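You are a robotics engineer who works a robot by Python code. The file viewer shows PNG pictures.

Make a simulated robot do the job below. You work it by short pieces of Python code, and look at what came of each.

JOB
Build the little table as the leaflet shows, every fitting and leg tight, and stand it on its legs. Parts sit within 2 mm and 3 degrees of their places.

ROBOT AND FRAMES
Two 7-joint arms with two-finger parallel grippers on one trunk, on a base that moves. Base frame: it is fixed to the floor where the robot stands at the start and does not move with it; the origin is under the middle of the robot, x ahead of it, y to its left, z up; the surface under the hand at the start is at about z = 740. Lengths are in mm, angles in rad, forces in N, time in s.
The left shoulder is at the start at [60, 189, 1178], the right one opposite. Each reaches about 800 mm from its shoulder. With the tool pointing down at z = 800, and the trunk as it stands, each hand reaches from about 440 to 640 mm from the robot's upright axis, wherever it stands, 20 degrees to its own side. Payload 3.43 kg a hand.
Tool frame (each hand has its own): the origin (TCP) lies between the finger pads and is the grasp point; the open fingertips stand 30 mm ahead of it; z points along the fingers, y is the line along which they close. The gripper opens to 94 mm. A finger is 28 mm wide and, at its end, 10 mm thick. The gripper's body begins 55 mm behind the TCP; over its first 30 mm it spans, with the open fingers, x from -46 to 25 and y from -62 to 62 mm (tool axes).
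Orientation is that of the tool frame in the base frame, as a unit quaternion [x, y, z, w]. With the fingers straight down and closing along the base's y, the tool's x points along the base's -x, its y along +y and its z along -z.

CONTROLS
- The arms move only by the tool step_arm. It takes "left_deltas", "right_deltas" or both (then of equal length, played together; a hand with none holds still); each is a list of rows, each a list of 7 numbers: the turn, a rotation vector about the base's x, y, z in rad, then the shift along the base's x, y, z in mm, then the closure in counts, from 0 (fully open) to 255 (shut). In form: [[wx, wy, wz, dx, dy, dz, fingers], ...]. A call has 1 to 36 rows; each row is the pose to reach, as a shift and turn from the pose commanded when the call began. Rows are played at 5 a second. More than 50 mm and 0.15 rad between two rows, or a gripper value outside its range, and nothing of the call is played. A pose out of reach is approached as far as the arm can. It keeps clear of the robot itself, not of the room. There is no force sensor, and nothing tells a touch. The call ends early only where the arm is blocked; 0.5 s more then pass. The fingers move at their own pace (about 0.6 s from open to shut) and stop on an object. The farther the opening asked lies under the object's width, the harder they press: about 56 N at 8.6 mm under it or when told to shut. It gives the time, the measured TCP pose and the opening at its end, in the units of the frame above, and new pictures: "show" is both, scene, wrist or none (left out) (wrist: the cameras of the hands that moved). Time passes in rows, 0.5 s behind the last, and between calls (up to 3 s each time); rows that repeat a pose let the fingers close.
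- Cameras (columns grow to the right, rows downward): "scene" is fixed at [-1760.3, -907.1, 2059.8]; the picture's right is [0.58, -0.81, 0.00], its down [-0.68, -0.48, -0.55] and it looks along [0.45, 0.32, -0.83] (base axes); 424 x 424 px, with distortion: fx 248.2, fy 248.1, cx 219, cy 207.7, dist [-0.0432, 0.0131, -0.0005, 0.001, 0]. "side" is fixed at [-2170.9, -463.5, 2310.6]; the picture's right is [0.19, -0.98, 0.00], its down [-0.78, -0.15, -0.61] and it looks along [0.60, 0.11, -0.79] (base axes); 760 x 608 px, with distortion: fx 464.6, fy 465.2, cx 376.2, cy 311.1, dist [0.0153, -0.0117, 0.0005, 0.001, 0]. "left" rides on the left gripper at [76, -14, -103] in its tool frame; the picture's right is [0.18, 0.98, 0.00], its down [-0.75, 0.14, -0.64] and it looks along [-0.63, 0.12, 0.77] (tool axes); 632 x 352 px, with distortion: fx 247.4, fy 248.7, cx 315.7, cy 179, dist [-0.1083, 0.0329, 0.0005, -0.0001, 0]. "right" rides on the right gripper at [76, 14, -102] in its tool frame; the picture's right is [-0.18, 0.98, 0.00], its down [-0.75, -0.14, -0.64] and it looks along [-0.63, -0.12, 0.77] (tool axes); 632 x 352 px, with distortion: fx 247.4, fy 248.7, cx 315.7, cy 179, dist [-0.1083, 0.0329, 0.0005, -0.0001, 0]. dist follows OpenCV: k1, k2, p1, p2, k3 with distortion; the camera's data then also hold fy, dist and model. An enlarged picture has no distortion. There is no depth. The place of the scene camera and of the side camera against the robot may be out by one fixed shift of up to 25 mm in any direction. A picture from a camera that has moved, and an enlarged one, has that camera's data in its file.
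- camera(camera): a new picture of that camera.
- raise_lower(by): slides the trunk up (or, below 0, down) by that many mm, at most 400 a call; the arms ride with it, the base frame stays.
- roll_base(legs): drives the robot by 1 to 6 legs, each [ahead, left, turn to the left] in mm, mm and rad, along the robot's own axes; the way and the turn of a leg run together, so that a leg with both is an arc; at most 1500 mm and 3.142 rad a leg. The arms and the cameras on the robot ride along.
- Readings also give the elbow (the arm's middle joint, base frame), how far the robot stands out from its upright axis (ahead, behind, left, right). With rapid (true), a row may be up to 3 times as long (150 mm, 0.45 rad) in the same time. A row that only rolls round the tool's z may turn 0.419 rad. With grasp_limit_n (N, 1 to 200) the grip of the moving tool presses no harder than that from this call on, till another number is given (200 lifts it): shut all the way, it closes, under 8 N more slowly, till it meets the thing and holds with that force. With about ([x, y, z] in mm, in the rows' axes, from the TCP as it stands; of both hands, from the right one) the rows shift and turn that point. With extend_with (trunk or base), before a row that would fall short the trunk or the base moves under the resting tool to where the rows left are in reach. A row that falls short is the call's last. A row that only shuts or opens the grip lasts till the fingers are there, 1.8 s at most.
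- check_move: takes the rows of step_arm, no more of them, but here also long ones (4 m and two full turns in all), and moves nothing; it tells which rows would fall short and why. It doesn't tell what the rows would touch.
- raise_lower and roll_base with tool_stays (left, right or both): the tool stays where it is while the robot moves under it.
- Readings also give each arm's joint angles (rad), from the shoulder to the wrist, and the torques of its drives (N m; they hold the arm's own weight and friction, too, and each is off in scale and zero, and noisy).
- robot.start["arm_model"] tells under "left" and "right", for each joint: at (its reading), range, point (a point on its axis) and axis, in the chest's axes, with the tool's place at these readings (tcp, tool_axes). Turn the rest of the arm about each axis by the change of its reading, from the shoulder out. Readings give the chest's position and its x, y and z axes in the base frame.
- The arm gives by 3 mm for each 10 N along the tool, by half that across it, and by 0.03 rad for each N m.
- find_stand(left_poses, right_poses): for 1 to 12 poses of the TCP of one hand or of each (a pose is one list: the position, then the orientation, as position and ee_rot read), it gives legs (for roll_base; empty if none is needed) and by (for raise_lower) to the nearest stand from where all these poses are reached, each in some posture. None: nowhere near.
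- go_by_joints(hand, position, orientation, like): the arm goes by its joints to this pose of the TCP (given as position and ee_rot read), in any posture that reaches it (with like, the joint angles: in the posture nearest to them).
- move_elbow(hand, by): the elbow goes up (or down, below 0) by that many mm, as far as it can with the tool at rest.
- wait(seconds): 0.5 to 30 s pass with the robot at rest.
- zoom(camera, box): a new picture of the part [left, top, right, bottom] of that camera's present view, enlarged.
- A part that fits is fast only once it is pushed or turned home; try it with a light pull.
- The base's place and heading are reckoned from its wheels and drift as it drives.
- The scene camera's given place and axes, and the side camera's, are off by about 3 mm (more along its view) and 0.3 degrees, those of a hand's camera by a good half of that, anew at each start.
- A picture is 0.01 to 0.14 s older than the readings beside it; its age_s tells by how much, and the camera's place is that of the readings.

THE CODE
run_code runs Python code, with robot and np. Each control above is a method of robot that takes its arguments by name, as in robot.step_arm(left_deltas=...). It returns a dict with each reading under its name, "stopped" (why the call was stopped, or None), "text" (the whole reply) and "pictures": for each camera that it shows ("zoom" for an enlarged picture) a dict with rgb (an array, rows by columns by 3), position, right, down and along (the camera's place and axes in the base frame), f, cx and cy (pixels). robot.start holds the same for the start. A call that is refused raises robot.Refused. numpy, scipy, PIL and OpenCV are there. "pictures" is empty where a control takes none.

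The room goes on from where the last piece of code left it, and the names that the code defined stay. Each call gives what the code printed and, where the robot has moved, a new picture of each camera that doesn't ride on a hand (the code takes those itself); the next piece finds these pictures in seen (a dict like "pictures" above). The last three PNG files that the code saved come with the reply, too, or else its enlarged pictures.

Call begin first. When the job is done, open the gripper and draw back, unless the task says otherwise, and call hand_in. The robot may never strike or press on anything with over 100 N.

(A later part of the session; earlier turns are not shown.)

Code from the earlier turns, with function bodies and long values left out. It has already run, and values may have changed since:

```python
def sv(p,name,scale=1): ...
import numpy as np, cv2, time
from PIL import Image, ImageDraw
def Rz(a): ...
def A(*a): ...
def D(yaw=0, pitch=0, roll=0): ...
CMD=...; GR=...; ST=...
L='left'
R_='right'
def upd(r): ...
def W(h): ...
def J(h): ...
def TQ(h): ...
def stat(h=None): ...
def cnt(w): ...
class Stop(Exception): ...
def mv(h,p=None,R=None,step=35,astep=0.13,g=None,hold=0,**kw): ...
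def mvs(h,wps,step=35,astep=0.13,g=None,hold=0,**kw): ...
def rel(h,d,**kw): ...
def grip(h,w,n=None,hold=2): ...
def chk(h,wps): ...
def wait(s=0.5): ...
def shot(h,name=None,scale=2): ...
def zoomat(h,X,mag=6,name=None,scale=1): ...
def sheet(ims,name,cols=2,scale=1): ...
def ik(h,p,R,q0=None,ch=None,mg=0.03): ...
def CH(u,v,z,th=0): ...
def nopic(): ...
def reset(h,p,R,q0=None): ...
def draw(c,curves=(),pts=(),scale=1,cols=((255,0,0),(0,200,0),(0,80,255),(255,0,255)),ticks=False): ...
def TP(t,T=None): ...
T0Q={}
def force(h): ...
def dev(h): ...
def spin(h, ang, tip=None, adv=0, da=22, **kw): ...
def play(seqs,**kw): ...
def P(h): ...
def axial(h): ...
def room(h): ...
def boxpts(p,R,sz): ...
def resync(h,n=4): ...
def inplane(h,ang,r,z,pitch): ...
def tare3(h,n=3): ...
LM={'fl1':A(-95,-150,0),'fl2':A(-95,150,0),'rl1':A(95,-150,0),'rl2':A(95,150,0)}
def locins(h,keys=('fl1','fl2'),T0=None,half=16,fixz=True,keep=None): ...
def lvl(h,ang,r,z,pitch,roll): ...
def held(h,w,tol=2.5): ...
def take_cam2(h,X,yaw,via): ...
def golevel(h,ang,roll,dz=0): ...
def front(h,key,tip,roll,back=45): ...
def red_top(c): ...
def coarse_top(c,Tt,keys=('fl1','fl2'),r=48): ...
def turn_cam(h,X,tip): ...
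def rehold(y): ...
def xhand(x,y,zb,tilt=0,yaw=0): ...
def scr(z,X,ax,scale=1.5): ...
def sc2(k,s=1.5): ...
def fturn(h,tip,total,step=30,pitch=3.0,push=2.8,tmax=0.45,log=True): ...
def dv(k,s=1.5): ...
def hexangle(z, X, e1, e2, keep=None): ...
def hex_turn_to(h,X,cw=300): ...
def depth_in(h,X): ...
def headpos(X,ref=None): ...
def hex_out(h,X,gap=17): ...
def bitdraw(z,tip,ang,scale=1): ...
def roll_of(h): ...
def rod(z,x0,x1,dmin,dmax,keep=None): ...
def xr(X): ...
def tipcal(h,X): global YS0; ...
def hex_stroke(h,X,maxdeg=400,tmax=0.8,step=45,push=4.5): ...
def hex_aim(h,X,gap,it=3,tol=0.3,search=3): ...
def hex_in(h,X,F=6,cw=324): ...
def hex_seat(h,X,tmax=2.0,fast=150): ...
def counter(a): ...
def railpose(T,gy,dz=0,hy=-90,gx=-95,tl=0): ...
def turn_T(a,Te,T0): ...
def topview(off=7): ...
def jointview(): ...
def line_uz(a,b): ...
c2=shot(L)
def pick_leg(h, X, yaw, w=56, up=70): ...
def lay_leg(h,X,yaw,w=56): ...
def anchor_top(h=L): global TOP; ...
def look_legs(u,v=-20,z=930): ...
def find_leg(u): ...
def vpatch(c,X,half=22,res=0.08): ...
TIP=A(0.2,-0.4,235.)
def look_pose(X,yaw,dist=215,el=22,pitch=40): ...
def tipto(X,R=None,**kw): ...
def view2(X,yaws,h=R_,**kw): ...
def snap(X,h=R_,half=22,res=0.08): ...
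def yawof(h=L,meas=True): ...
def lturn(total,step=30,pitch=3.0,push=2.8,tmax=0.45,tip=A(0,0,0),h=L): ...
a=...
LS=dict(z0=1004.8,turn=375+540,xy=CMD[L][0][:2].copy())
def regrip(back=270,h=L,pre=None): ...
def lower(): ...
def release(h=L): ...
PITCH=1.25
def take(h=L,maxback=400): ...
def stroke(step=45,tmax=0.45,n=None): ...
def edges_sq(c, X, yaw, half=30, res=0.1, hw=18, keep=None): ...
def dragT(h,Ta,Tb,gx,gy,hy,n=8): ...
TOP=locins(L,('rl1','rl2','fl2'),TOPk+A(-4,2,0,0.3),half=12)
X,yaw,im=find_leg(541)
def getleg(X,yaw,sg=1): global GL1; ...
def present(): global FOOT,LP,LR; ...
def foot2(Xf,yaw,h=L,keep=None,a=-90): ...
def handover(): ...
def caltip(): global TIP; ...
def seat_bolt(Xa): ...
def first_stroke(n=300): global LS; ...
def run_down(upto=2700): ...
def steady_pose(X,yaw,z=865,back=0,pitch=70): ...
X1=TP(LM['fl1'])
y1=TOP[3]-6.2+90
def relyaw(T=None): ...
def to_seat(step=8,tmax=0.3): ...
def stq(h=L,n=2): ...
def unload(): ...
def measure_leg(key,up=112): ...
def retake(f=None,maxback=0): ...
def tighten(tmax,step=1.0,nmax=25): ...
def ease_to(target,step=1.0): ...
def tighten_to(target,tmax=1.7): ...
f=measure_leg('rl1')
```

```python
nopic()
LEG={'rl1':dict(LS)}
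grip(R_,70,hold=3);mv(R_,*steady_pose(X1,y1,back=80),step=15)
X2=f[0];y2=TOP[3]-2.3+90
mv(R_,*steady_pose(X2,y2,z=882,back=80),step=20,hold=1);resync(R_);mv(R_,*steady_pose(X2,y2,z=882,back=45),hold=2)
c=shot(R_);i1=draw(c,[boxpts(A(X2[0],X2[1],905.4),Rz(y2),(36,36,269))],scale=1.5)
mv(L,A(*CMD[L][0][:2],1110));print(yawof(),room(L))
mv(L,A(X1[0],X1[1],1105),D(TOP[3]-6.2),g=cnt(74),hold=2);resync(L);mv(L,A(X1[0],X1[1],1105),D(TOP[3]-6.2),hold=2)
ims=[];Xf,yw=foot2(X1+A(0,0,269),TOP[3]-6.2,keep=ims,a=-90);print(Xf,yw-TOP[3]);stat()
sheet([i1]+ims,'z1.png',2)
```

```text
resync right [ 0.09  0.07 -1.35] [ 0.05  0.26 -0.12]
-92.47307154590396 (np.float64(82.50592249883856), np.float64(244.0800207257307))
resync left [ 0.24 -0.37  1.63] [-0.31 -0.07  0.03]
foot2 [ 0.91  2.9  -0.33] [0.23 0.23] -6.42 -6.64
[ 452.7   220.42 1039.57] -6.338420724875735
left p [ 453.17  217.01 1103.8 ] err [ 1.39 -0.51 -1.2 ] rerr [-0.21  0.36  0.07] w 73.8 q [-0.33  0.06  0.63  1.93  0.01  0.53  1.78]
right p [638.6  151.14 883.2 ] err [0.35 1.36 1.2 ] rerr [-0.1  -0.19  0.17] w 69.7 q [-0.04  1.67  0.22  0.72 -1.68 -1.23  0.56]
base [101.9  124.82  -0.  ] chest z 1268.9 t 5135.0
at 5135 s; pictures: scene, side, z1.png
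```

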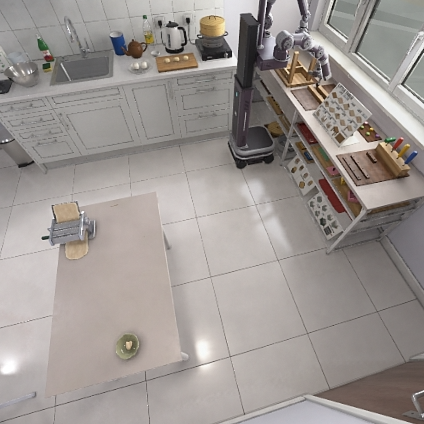

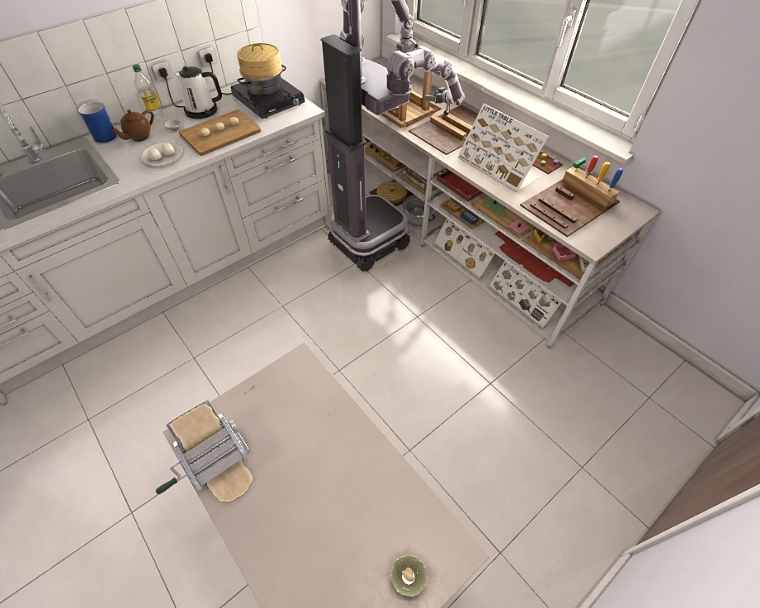

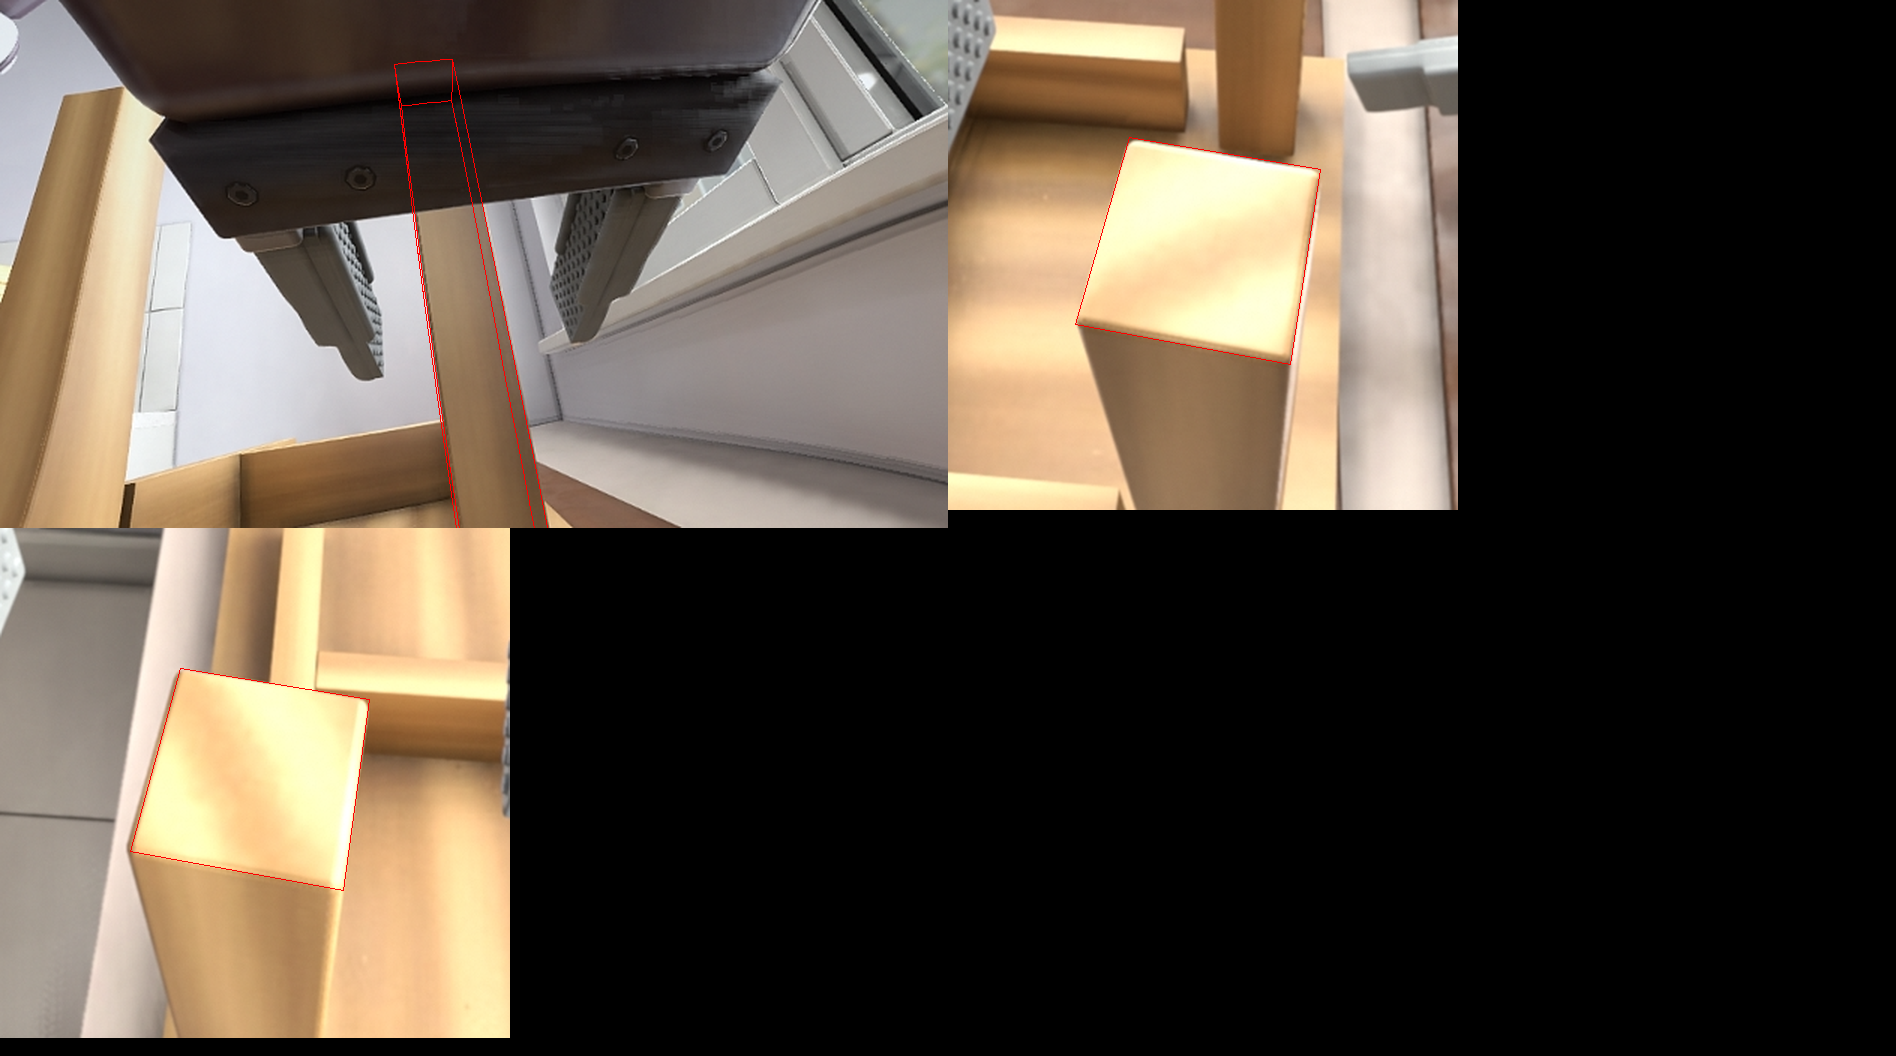

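```python
nopic()
mv(R_,*steady_pose(X2,y2,z=882),step=10,hold=1);tare3(R_,2);print(grip(R_,0,hold=6),dev(R_),force(R_).round(1))
TOP=A(548,369.3,770.9,-0.3)
LS=dict(z0=1004.8,turn=3200,xy=Xf[:2].copy(),yaw=yw)
retake();ease_to(0.3);tighten_to(-2.2);unload();f=measure_leg('fl1');print(dev(R_));LEG['fl1']=dict(LS)
```

```text
39.5 [ 0.11 -0.27  0.3 ] [-2.4 -2.3 -1.3]
retake 40.0 [-1.13  1.57  0.01] -0.05
ease -6.2:-0.38/40.0 -5.8:-0.98/40.0 -5.3:-1.37/40.2 -4.9:-1.68/40.2 -3.8:-1.73/40.6 -3.0:-1.79/40.6 -2.1:-1.94/41.1 -1.1:-1.95/41.1 -0.2:-1.97/41.5 0.7:-2.11/41.9
tighten 0.0:-1.92/41.6 -0.8:-1.64/41.2 -1.1:-1.65/41.0 -1.4:-1.54/40.7 -2.0:-1.49/40.5 -2.3:-1.61/39.8
unloaded rel -2.6 39.8 -1.54
fl1 foot [ 1.47 -0.91] rel yaw -3.09 35.15
[ 0.46 -0.21  0.3 ]
at 5163 s; pictures: scene, side
```

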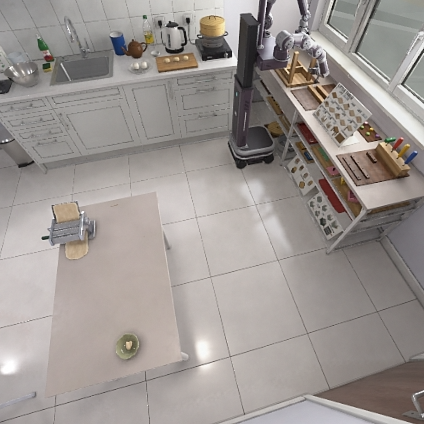

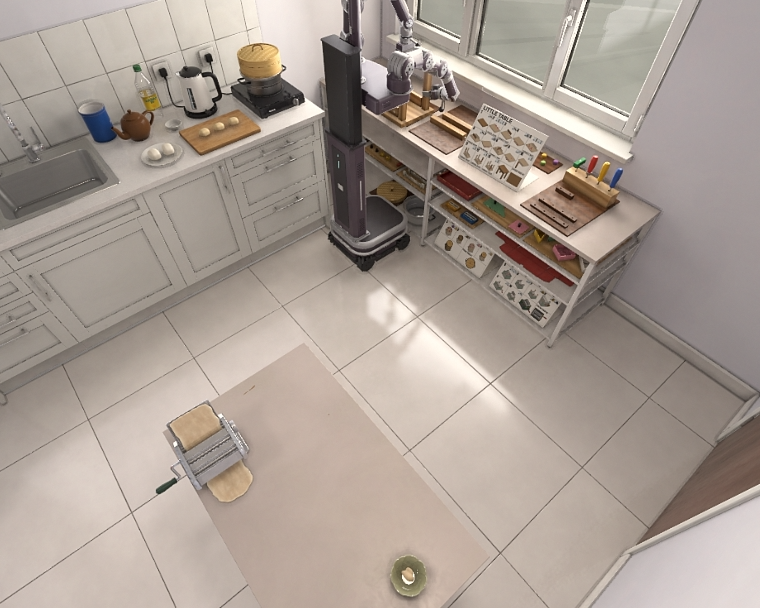

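```python
nopic()
retake(f);ease_to(0.3);tighten_to(-2.2);unload();f=measure_leg('fl1');print(dev(R_))
```

```text
retake 39.9 [-0.64  1.21 -0.49] -0.12
ease -3.2:-0.40/40.0 -2.4:-0.94/40.0 -2.2:-1.24/40.3 -1.7:-1.61/40.3 -0.6:-1.63/40.6 0.4:-1.72/40.5
tighten 0.1:-1.11/40.1 -0.2:-0.67/40.4 -0.6:-0.07/40.4 -0.7:0.04/39.9 -0.8:-0.13/39.9 -0.9:0.42/39.9 -1.2:0.77/39.9 -1.2:0.67/39.9 -1.7:1.00/40.2 -1.7:1.04/40.2 -2.2:1.38/40.2 -2.2:1.44/40.2
unloaded rel -1.4 40.1 0.06
fl1 foot [ 0.93 -0.89] rel yaw -1.40 35.11
[ 0.32 -0.21  0.3 ]
at 5191 s; pictures: scene, side
```

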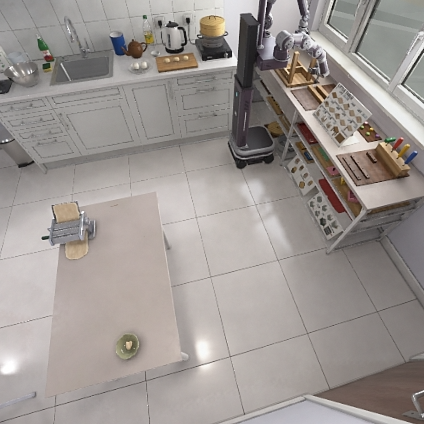

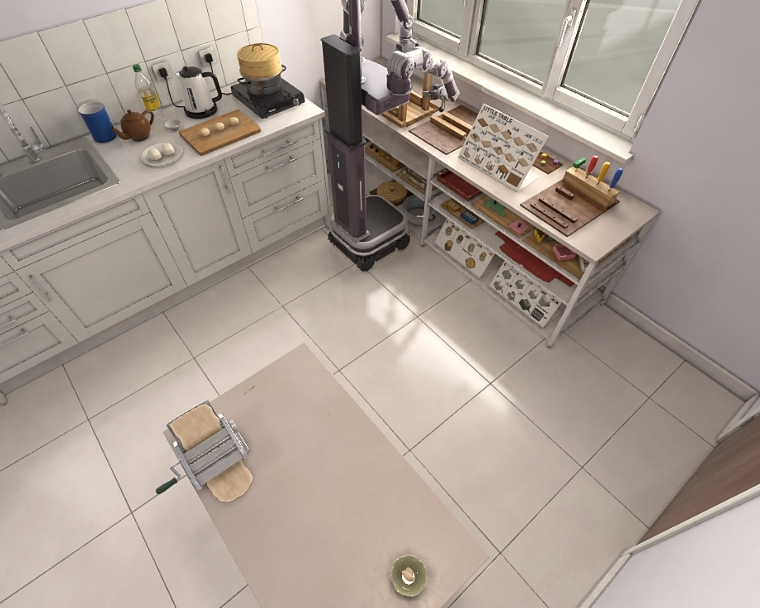

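```python
nopic()
retake(f);tighten_to(-2.8,tmax=1.95);unload();f=measure_leg('fl1');print(dev(R_))
grip(R_,70,hold=3);mv(R_,*steady_pose(X2,y2,z=882,back=80),step=15)
mv(L,A(500,345,1115),D(0),g=cnt(94),hold=2);resync(L);mv(L,A(500,345,1115),D(0),hold=2)
TOP=locins(L,('rl2','fl2'),TOP,half=12)
mv(R_,A(590,80,920),D(60,55),astep=.1);mv(R_,*inplane(R_,12,380,950,45),astep=.1);stat(R_)
mv(R_,*inplane(R_,8,370,990,0),astep=.1);resync(R_)
X,yaw,im=find_leg(605.5);sv(dict(rgb=im),'z1.png');stat()
```

```text
retake 40.1 [-0.4   2.69  0.21] -0.11
tighten -1.6:0.11/40.1 -1.6:0.10/40.1 -1.9:0.43/40.1 -2.0:0.45/40.1 -2.2:0.71/40.0 -2.7:1.01/40.0 -2.6:1.00/40.0 -3.0:1.38/40.0
unloaded rel -2.2 39.8 -0.0
fl1 foot [-0.11 -2.11] rel yaw -1.53 35.1
[ 0.32 -0.21  0.3 ]
resync left [-0.63  1.25  1.05] [ 0.38  0.28 -0.21]
locins ['rl2', 'fl2'] [546.92 368.64 770.9   -0.29] res 0.32
right p [538.01  19.61 950.8 ] err [-0.43  1.7   0.8 ] rerr [0.4  0.07 0.07] w 69.4 q [-0.21  0.62  0.93  1.78 -0.01 -0.97  0.01]
Traceback (most recent call last):
  File "code378", line 7, in <module>
    mv(R_,*inplane(R_,8,370,990,0),astep=.1);resync(R_)
    ~~^^^^^^^^^^^^^^^^^^^^^^^^^^^^^^^^^^^^^^
Stop: CHECK: right hand would fall short: row 7 (row 7: the arm can't take that pose from this posture; short by 4.0 mm and 0.07 rad; another posture of the arm reaches the last pose; with extend_with the robot looks for a place from which the rows are in reach)
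at 5222 s; pictures: scene, side
```

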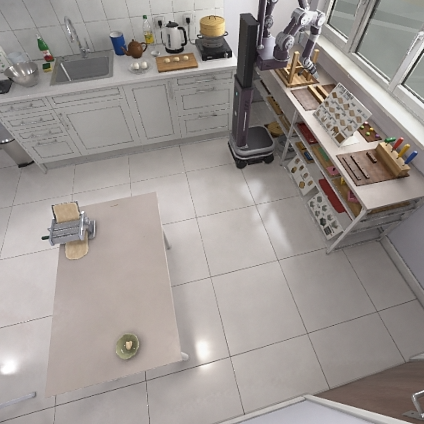

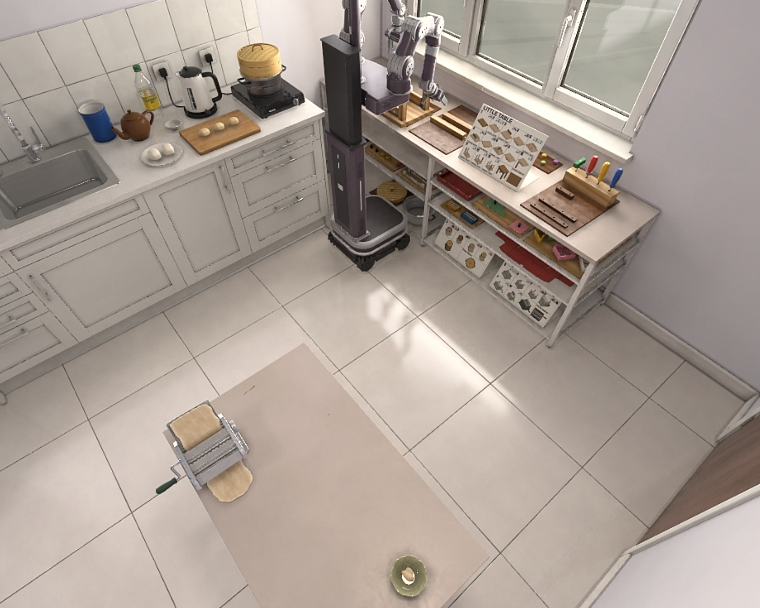

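```python
nopic()
def r_down():
    resync(R_,2);mv(R_,*inplane(R_,8,380,960,45),astep=.1,hold=1)
    for r,z in ((370,990),(400,980),(420,960),(350,1000)):
        try: mv(R_,*inplane(R_,8,r,z,0),astep=.1);break
        except Stop as e: print(e)
    else: reset(R_,*inplane(R_,8,380,990,0))
    stat(R_)
r_down();resync(R_)
X,yaw,im=find_leg(605.5);sv(dict(rgb=im),'z1.png');stat()
```

```text
resync right [0.7  1.26 1.4 ] [ 0.36 -0.01  0.23]
right p [530.4  -10.09 988.9 ] err [-1.32 -0.37 -1.1 ] rerr [-0.1   0.21  0.2 ] w 69.4 q [-0.14  0.79  0.23  1.87 -0.01  0.25  0.01]
resync right [-1.23 -0.97 -0.95] [-0.2   0.16  0.2 ]
leg [605.26 -19.55 785.5 ] 0.81 len 269.1 res 0.07
left p [ 500.23  345.   1114.6 ] err [ 0.23 -0.   -0.4 ] rerr [-0.09  0.21  0.15] w 93.8 q [ 0.09  0.09  0.74  1.72  0.    0.6  -0.09]
right p [622.14 -20.69 930.3 ] err [ 1.64 -0.69  0.3 ] rerr [-0.17 -0.19 -0.21] w 9.2 q [-0.09  1.15  0.13  1.42 -0.    0.45  0.1 ]
base [101.75 124.82  -0.  ] chest z 1283.0 t 5230.9
at 5231 s; pictures: scene, side, z1.png
```

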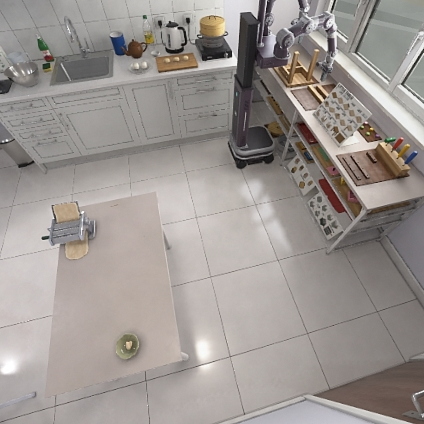

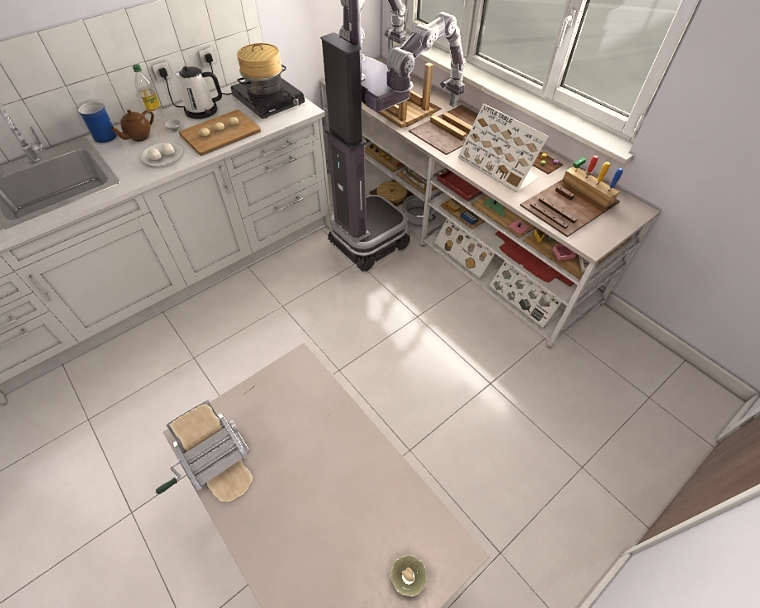

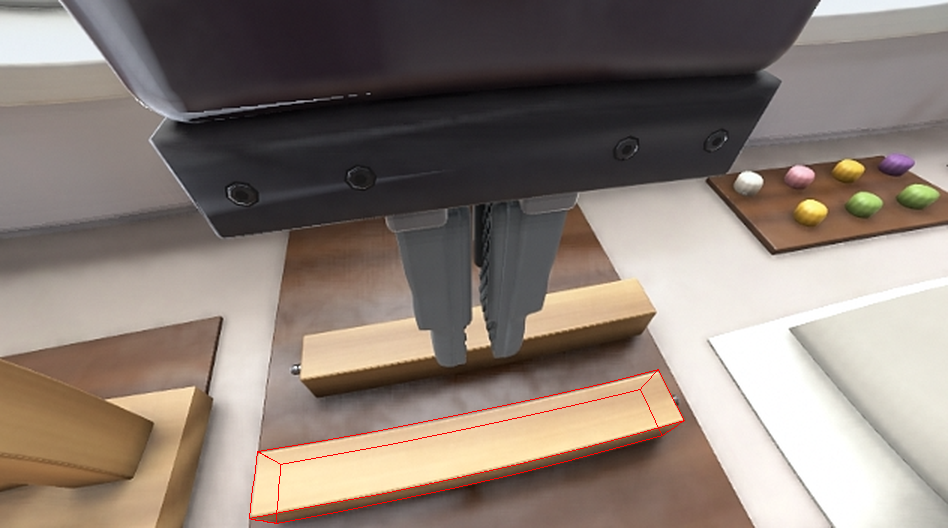

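```python
nopic()
getleg(X,yaw)
mv(R_,A(570,-15,960),step=15);held(R_,35.5,2.5)
mv(R_,*lvl(R_,8,370,990,0,0),step=15,astep=.08);held(R_,35.5,2.5);stat(R_)
present()
```

```text
resync right [ 0.38 -0.38 -0.47] [ 0.01  0.24 -0.09]
grip 35.3 [-0.99  0.11  1.3 ] [0.6 0.3 0.4]
(array([ 0., -0., 25.]), array([[-0., -0., -1.],
       [-1., -0., -0.],
       [ 0.,  1., -0.]]))
right p [531.27  -8.55 991.2 ] err [-0.39  0.25  1.2 ] rerr [-0.1  -0.05  0.42] w 35.3 q [-0.15  0.74  0.33  1.8  -0.01  0.27  0.01]
resync right [-0.88  0.26  0.18] [-0.19 -0.05 -0.13]
resync left [-0.49  0.76 -0.55] [-0.2  -0.13  0.05]
foot [-0.3  0.3  0. ] (np.float64(22.639220299300682), np.float64(35.66446811659325))
at 5271 s; pictures: scene, side, z1.png
```

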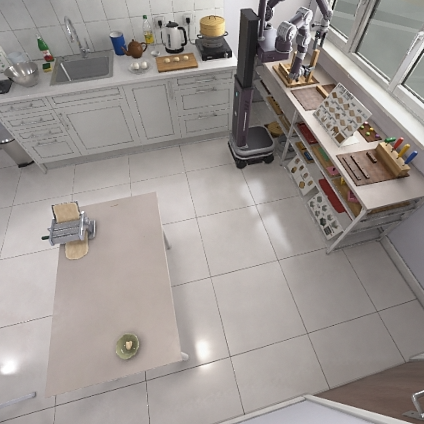

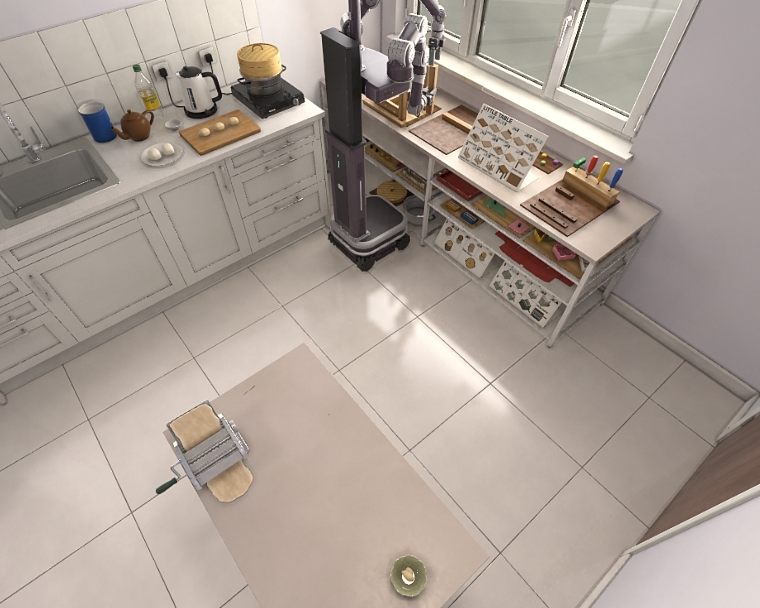

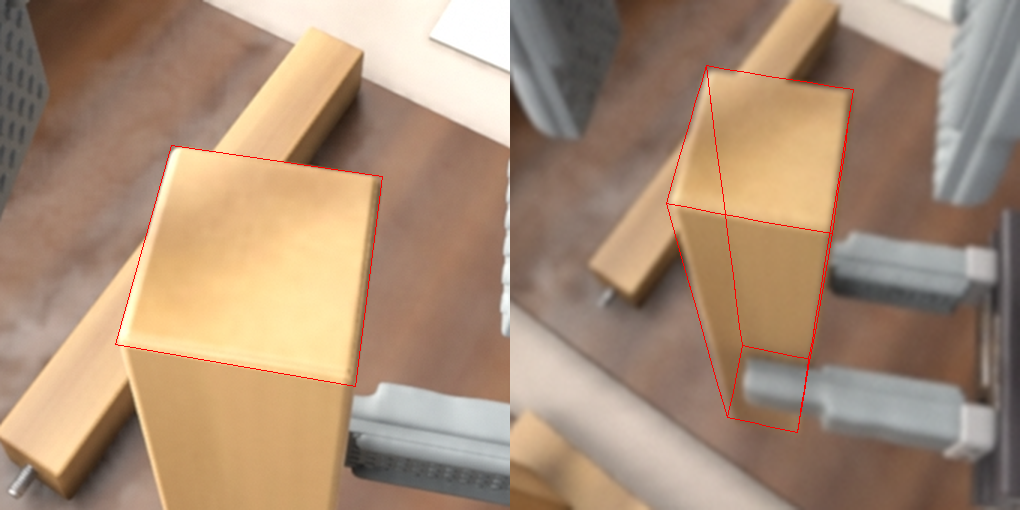

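```python
nopic()
handover();caltip();stat()
Xi=TP(LM['fl2']);print(Xi)
for yaw,dist,el,pit in ((65,380,16,45),(55,330,18,45),(45,280,20,45),(35,250,22,40),(20,250,22,40)):
    p,R=look_pose(Xi,yaw,dist,el,pit);q,e=ik(R_,p,R,ch=CH(106.8,127.3,1250));print(yaw,p.round(),(p-206*R[:,2]).round(),q,round(e,1))
```

```text
foot2 [ 0.05  0.27 -1.11] [0.42 0.42] 22.64 22.01
grip 39.7 [0.44 0.73 0.11] [0.28 0.05 0.7 ] [-2.7  1.6  2.7] [-0.1 -1.  -1.1]
resync left [ 0.06 -1.03  0.49] [ 0.02  0.11 -0.14]
tip [ 2.45 -0.21 -0.43] [-0.36  0.36 -0.36  0.36]
left p [ 561.24   97.97 1154.3 ] err [0.64 0.06 0.42] rerr [ 0.09 -0.14 -0.07] w 39.7 q [-0.5   0.58  0.36  1.43 -0.01  0.76  2.46]
right p [480.57  41.89 922.9 ] err [-1.43 -0.11  0.9 ] rerr [ 0.29 -0.03 -0.1 ] w 94.1 q [-0.14  0.82  1.32  1.31 -0.31 -1.15 -0.12]
base [101.9  124.82  -0.  ] chest z 1331.4 t 5302.9
[452.69 519.12 770.9 ]
65 [358. 283. 861.] [ 296.  151. 1007.] [-1.02  0.74  1.19  1.32 -0.11 -0.89 -0.01] 0.0
55 [347. 344. 860.] [ 264.  225. 1005.] [-1.24  0.84  1.06  1.21  0.29 -0.75 -0.01] 0.0
45 [354. 400. 854.] [ 251.  297. 1000.] [-1.34  1.03  0.81  1.1   0.69 -0.62 -0.18] 0.0
35 [357. 435. 843.] [ 249.  359. 1000.] [-1.37  1.24  0.51  1.03  1.22 -0.49 -0.54] 0.0
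20 [339. 463. 843.] [ 214.  418. 1000.] [-1.47  1.41  0.38  0.78  1.87 -0.65 -0.94] 0.0
at 5303 s; pictures: scene, side, z1.png
```

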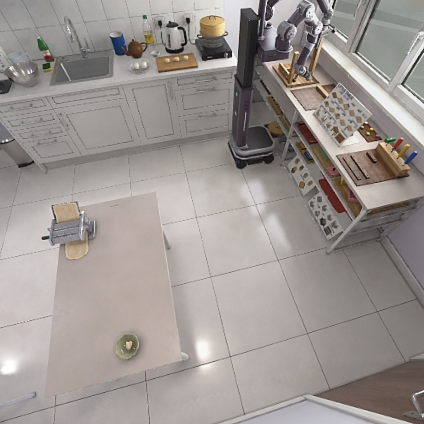

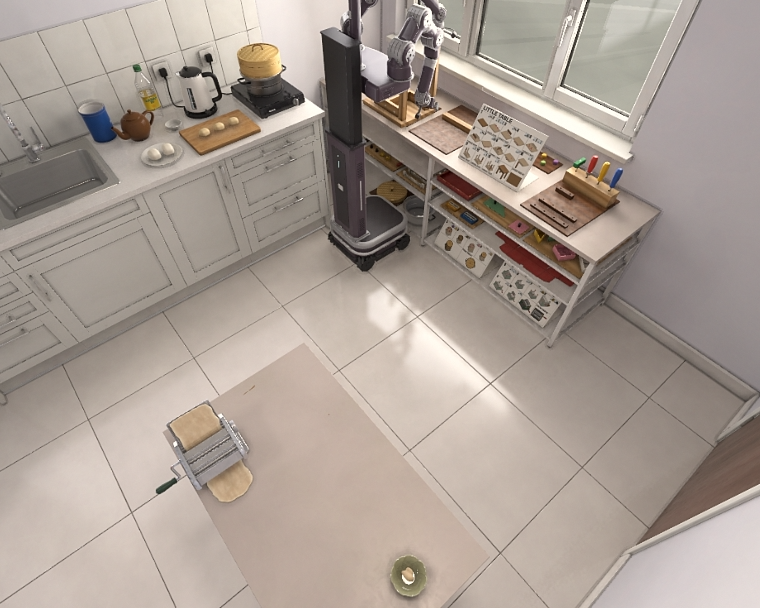

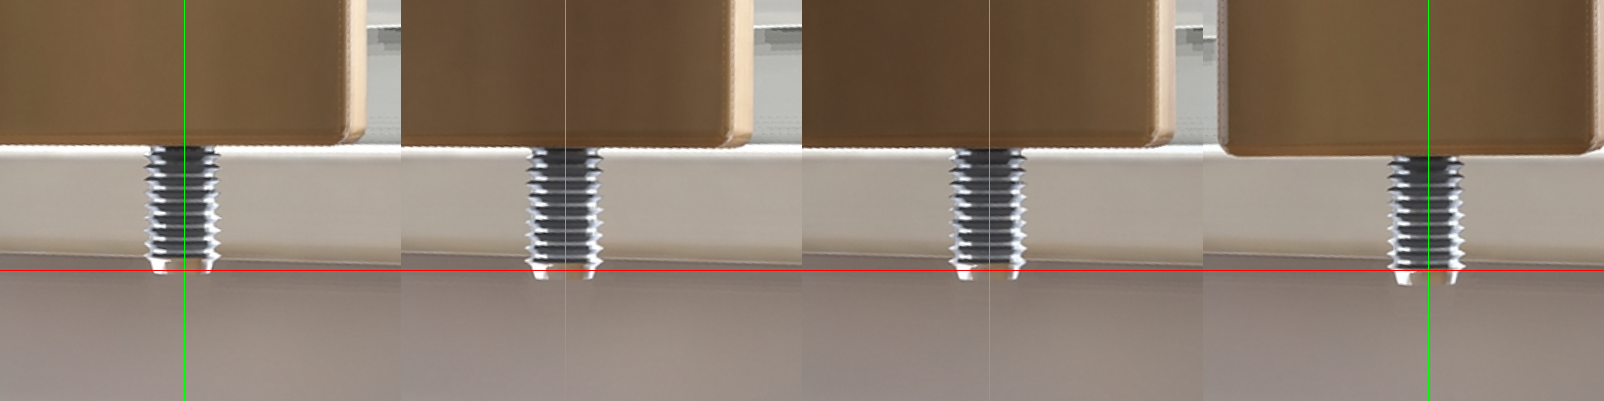

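```python
nopic()
TIP[2]=236.0
mv(R_,A(450,20,930),D(25,45),step=20)
tipto(A(547,150,900),step=20);tipto(A(547,330,880),D(150),step=20,astep=.08);tipto(A(Xi[0],Xi[1],870),D(180),step=20,astep=.08)
upd(robot.raise_lower(by=float(1240-ST['chest position'][2]),tool_stays='both'));wait(1);resync(L);resync(R_)
tipto(Xi+A(0,0,70),D(180),step=20,astep=.08)
tipto(Xi+A(0,0,25),step=12,hold=1);resync(L);tipto(Xi+A(0,0,20),D(180),hold=2);tare3(L,2);tipto(Xi+A(0,0,4),step=5,hold=2)
print(dev(L),axial(L),room(L),J(L))
wp=[(A(380,100,900),D(55,45)),(A(345,230,880),D(60,45)),look_pose(Xi,58,340,18,45),look_pose(Xi,40,280,20,42),look_pose(Xi,25,250,22,40)]
print(chk(R_,wp))
```

```text
resync left [1.47 0.68 2.3 ] [ 0.21  0.09 -0.1 ]
resync right [ 1.56 -1.04  1.28] [0.24 0.02 0.25]
resync left [-0.67  0.01 -0.6 ] [ 0.2   0.11 -0.1 ]
[-0.   -0.29 -1.2 ] (-3.1399613824561436, -1.2000298004335264) (np.float64(304.870842789111), np.float64(21.7151004354582)) [0.62 0.57 0.69 1.62 0.04 0.26 2.47]
right hand would fall short: row 3, 4, 5 (row 3: the arm would meet the robot's body; short by 90.0 mm and 0.017 rad; no clear posture reaches the last pose from here; it does with the base -100.0 mm ahead and 0.0 to the left and the trunk moved by -150.0; with extend_with the robot looks for a place from which the rows are in reach)
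at 5326 s; pictures: scene, side
```

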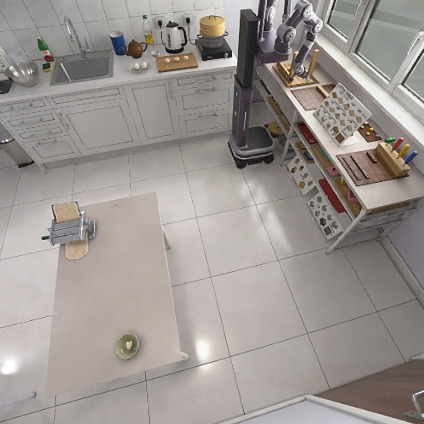

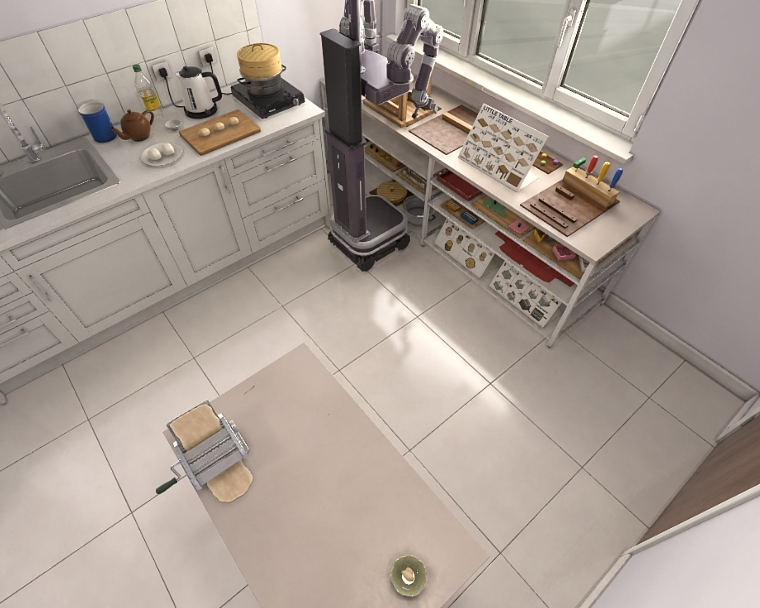

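```python
nopic()
def vshot(X,h=R_):
    z=zoomat(h,X+A(0,0,5),6);im,e1=vpatch(z,X+A(0,0,4),14,0.05);I=Image.fromarray(im);d=ImageDraw.Draw(I)
    for k in range(-10,11): d.line([280+20*k,0,280+20*k,12 if k else 25],fill=(255,0,0));d.line([280+20*k,560,280+20*k,548 if k else 535],fill=(255,0,0))
    return np.array(I),e1
pB=look_pose(Xi,109,570,23,40);print(pB[0],chk(R_,[(A(540,40,980),D(70,45)),pB]))
mvs(R_,[(A(540,40,980),D(70,45)),pB],step=25,astep=.1,hold=2);b,eb=vshot(Xi);c1=shot(R_)
mvs(R_,[(A(500,40,950),D(70,45)),(A(380,100,900),D(55,45)),(A(335,225,885),D(60,45))],step=25,astep=.1,hold=2);a,ea=vshot(Xi);c2=shot(R_)
print(ea,eb,dev(L));sheet([a,b,c2,c1],'z1.png',2)
```

```text
[611.2  101.77 983.57] every row is in reach
Traceback (most recent call last):
  File "code383", line 8, in <module>
    mvs(R_,[(A(500,40,950),D(70,45)),(A(380,100,900),D(55,45)),(A(335,225,885),D(60,45))],step=25,astep=.1,hold=2);a,ea=vshot(Xi);c2=shot(R_)
    ~~~^^^^^^^^^^^^^^^^^^^^^^^^^^^^^^^^^^^^^^^^^^^^^^^^^^^^^^^^^^^^^^^^^^^^^^^^^^^^^^^^^^^^^^^^^^^^^^^^^^^^^^^^^^^
Stop: CHECK: right hand would fall short: row 19, 20, 21 (row 19: the arm would meet the robot's body; short by 16.0 mm and 0.017 rad; the last pose is in reach with the trunk moved by -350.0 mm; with extend_with the robot looks for a place from which the rows are in reach)
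at 5330 s; pictures: scene, side
```

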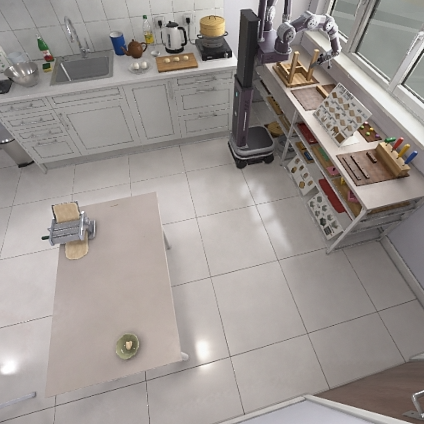

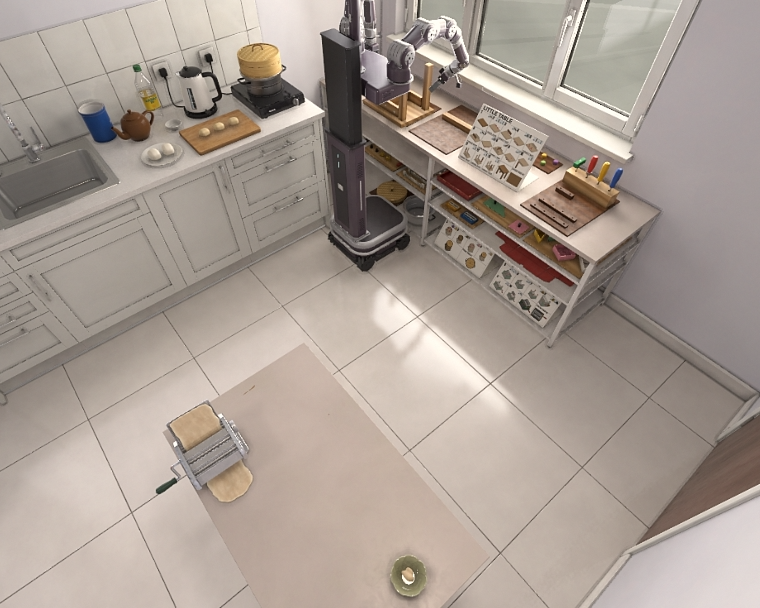

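```python
nopic()
mvs(R_,[(A(500,40,950),D(70,45)),(A(380,100,900),D(55,45))],step=25,astep=.1,hold=1)
for p,R in ((A(345,225,875),D(60,45)),(A(345,200,870),D(60,45)),(A(340,170,870),D(60,45)),(A(340,140,870),D(62,45))):
    try: mv(R_,p,R,step=25,astep=.1,hold=2);break
    except Stop as e: print(e)
a,ea=vshot(Xi);c2=shot(R_);print(c2['position'])
print(ea,eb,dev(L));sheet([a,b,c2,c1],'z1.png',2)
```

```text
[272.83 127.62 894.52]
[ 0.91 -0.42  0.  ] [ 0.95  0.33 -0.  ] [ 1.05 -0.66 -0.2 ]
at 5335 s; pictures: scene, side, z1.png
```

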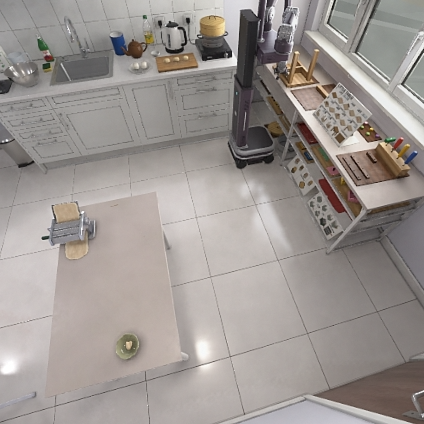

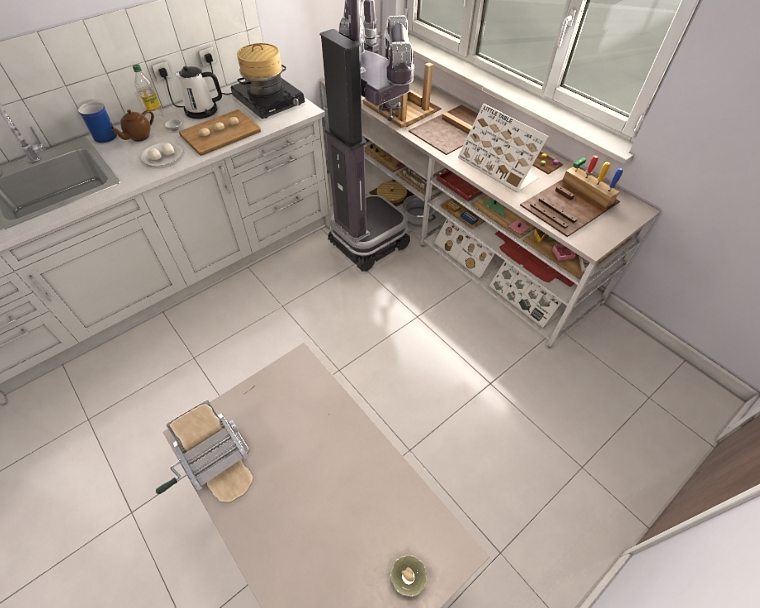

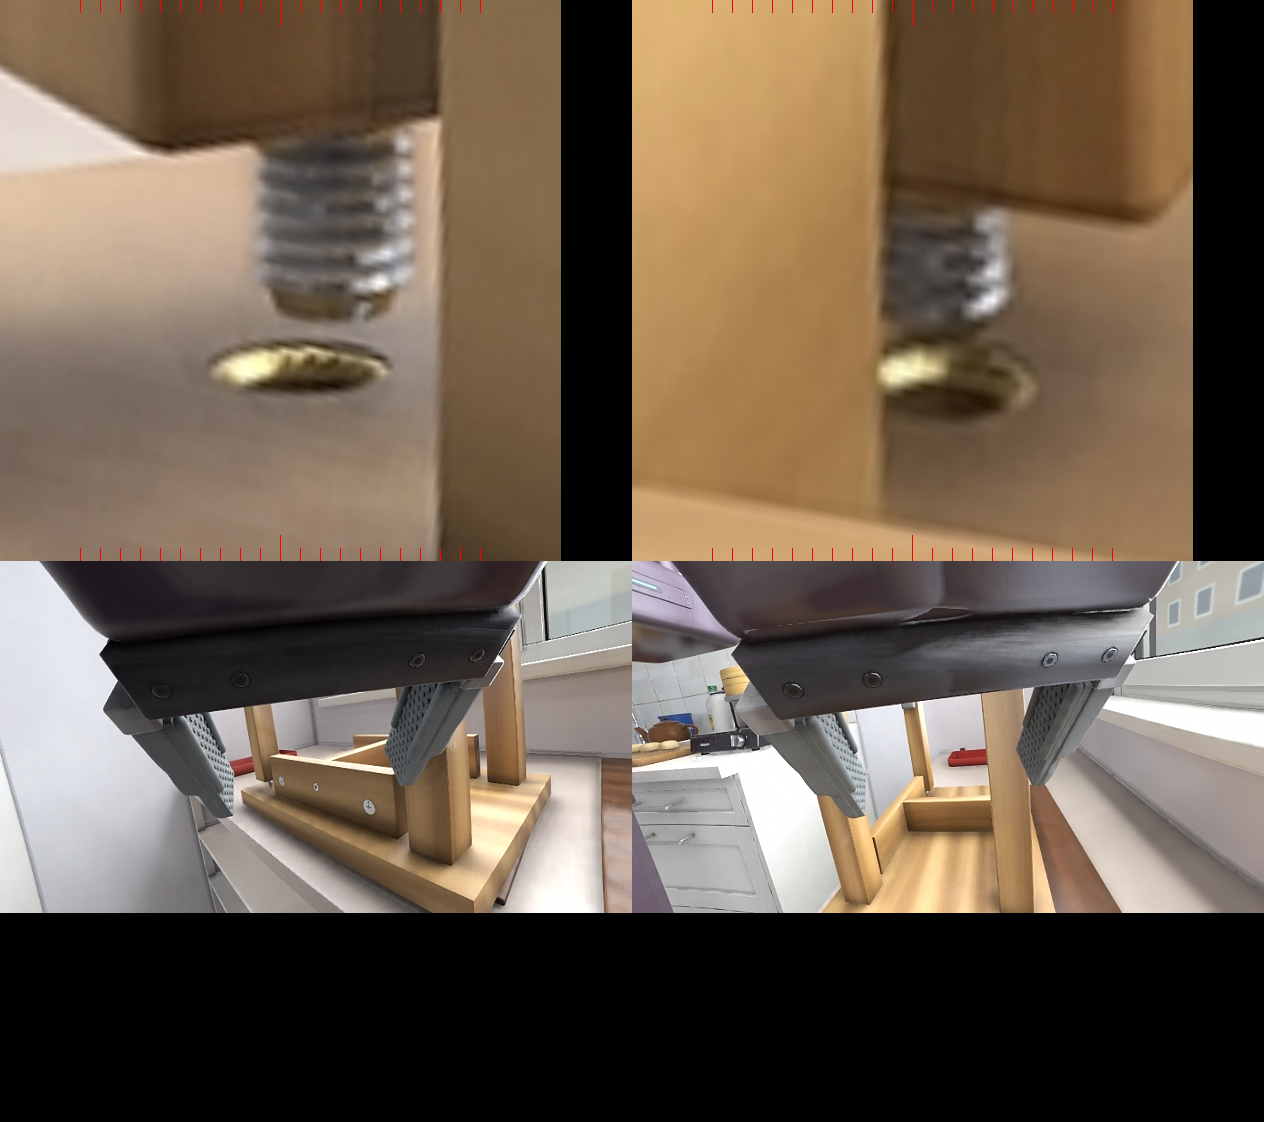

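```python
nopic()
Xa=Xi+A(-0.6,2.1,0);seat_bolt(Xa);print(yawof(),P(L))
```

```text
1.5 [-2.5 -1. ] [-0.14 -0.18 -1.  ] [-1.7 -1.3  2.5]
0 [-2.  -0.9] [ 0.91 -0.69 -0.9 ] [-1.4 -1.2  2. ]
-1.5 [-2.7  1. ] [ 0.55 -1.04  1.  ] [-2.1 -1.2  2.7]
-3 [-1.5 -0. ] [ 1.43  0.22 -0.  ] [-4.   0.   1.5]
-4.5 [4.2 1.3] [1.22 0.57 1.3 ] [-0.5 -0.8 -4.2]
-6 [7.3 2.9] [0.8 1.  2.9] [-0.7 -1.  -7.3]
179.89408863937692 [ 450.45  522.01 1003.8 ]
at 5340 s; pictures: scene, side, z1.png
```

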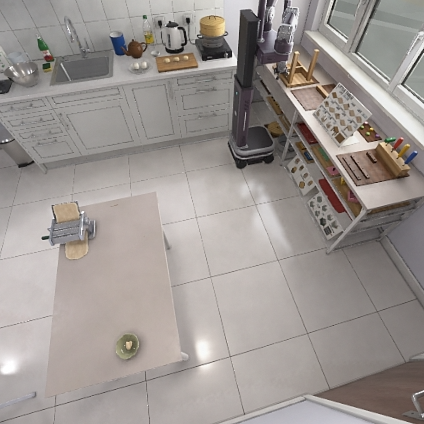

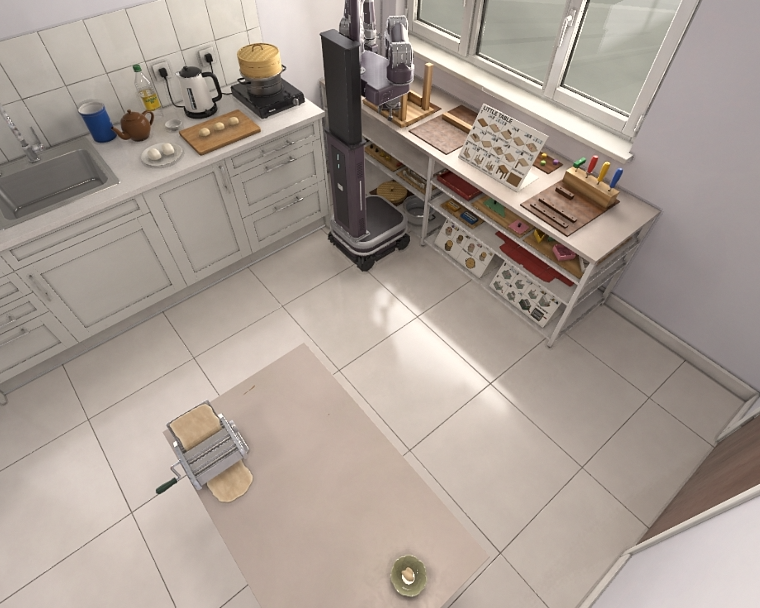

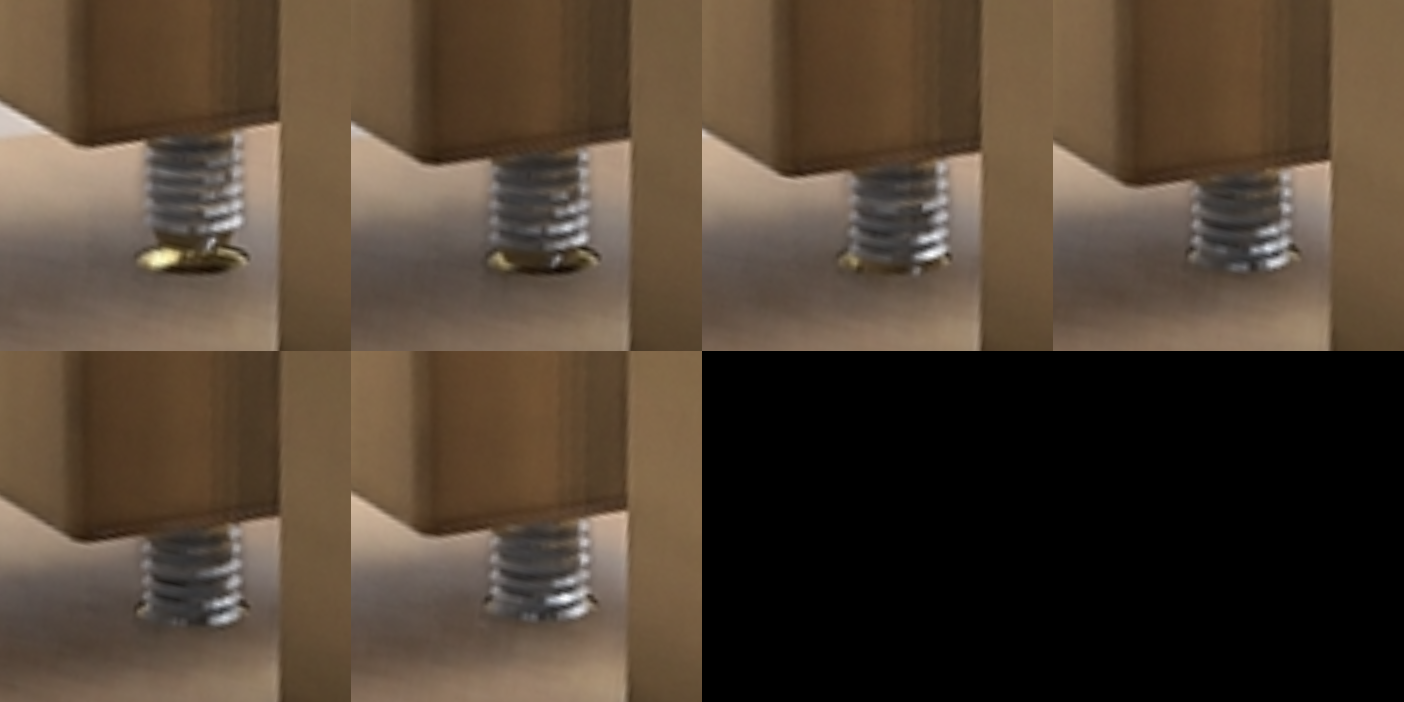

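```python
nopic()
rel(L,(0,0,-0.8),hold=1)
ok=first_stroke(295);sheet([snap(Xi)],'z2.png',1);print(LS)
if ok: run_down(2700)
```

```text
30:0.12/7N/1004.2 60:0.17/6N/1003.9 90:0.16/8N/1003.9 120:0.14/5N/1002.3 150:0.17/5N/1001.7 180:0.03/5N/1001.4 210:0.06/6N/1002.8 240:0.18/5N/1001.0 270:0.12/6N/1000.8 295:0.15/3N/1001.6
[-1.4  1.6] 0.7
[-3.1 -0.3] 0.8
[-9.9 -4. ] -0.9
(2.8831192487316546, 1.0) [ 0.38 -1.45  1.  ] -114.9634547551374 (np.float64(11.287268564077221), np.float64(315.29867466049205)) True
{'z0': np.float64(1003.6000000000003), 'turn': 295, 'xy': array([452.09, 521.22]), 'y0': 179.99974560675167}
take w 40.0 dev [ 0.54  0.4  -0.98] F [ 1.   1.5 -1.1] room [281.  45.] q6 0.262
90:0.10/-0N/1002.1 180:0.10/5N/1002.2 270:0.07/-0N/1001.7
take w 39.9 dev [1.17 0.17 0.46] F [ 0.3  0.2 -0.9] room [282.  45.] q6 0.262
90:0.14/0N/1001.1 180:0.10/4N/1001.8 270:0.14/1N/1001.1
take w 40.0 dev [0.62 0.75 0.4 ] F [0.1 0.2 2.5] room [282.  44.] q6 0.258
90:0.16/1N/1000.7 180:0.12/2N/1000.3 270:0.07/2N/999.9
take w 39.9 dev [ 0.47  0.04 -0.46] F [-0.2  1.1  2.6] room [281.  45.] q6 0.253
90:0.08/1N/998.9 180:0.07/3N/1000.1 270:0.06/4N/998.4
take w 40.1 dev [ 0.32 -0.38  0.27] F [-0.6  0.9  0.8] room [282.  45.] q6 0.253
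90:0.00/-1N/998.5 180:0.12/4N/998.5 270:0.17/-2N/998.0
take w 40.0 dev [ 1.28 -1.53  1.51] F [0.1 0.4 0.5] room [283.  43.] q6 0.25
90:0.01/-2N/998.7 180:0.10/-1N/998.1 270:0.10/0N/997.6
take w 39.8 dev [-0.4  -0.79 -0.55] F [-0.6 -0.2  3.6] room [282.  44.] q6 0.244
90:0.00/-1N/997.2 180:0.11/4N/997.4 270:0.14/0N/996.9
take w 39.9 dev [ 0.73 -0.67  0.39] F [ 0.9  0.4 -0.1] room [282.  45.] q6 0.237
90:0.24/1N/997.2 180:0.15/-0N/996.2 270:0.17/0N/995.4
take w 40.0 dev [-0.27 -1.22  0.32] F [-0.7 -0.1  3.3] room [282.  45.] q6 0.236
90:0.24/0N/993.9 180:0.09/5N/995.1 245:0.15/-2N/994.8
{'z0': np.float64(1003.6000000000003), 'turn': 2700, 'xy': array([452.09, 521.22]), 'y0': 179.99974560675167, 'yaw': -114.73813991577389} -89.38676892810322 False
at 5496 s; pictures: scene, side, z2.png, z1.png
```

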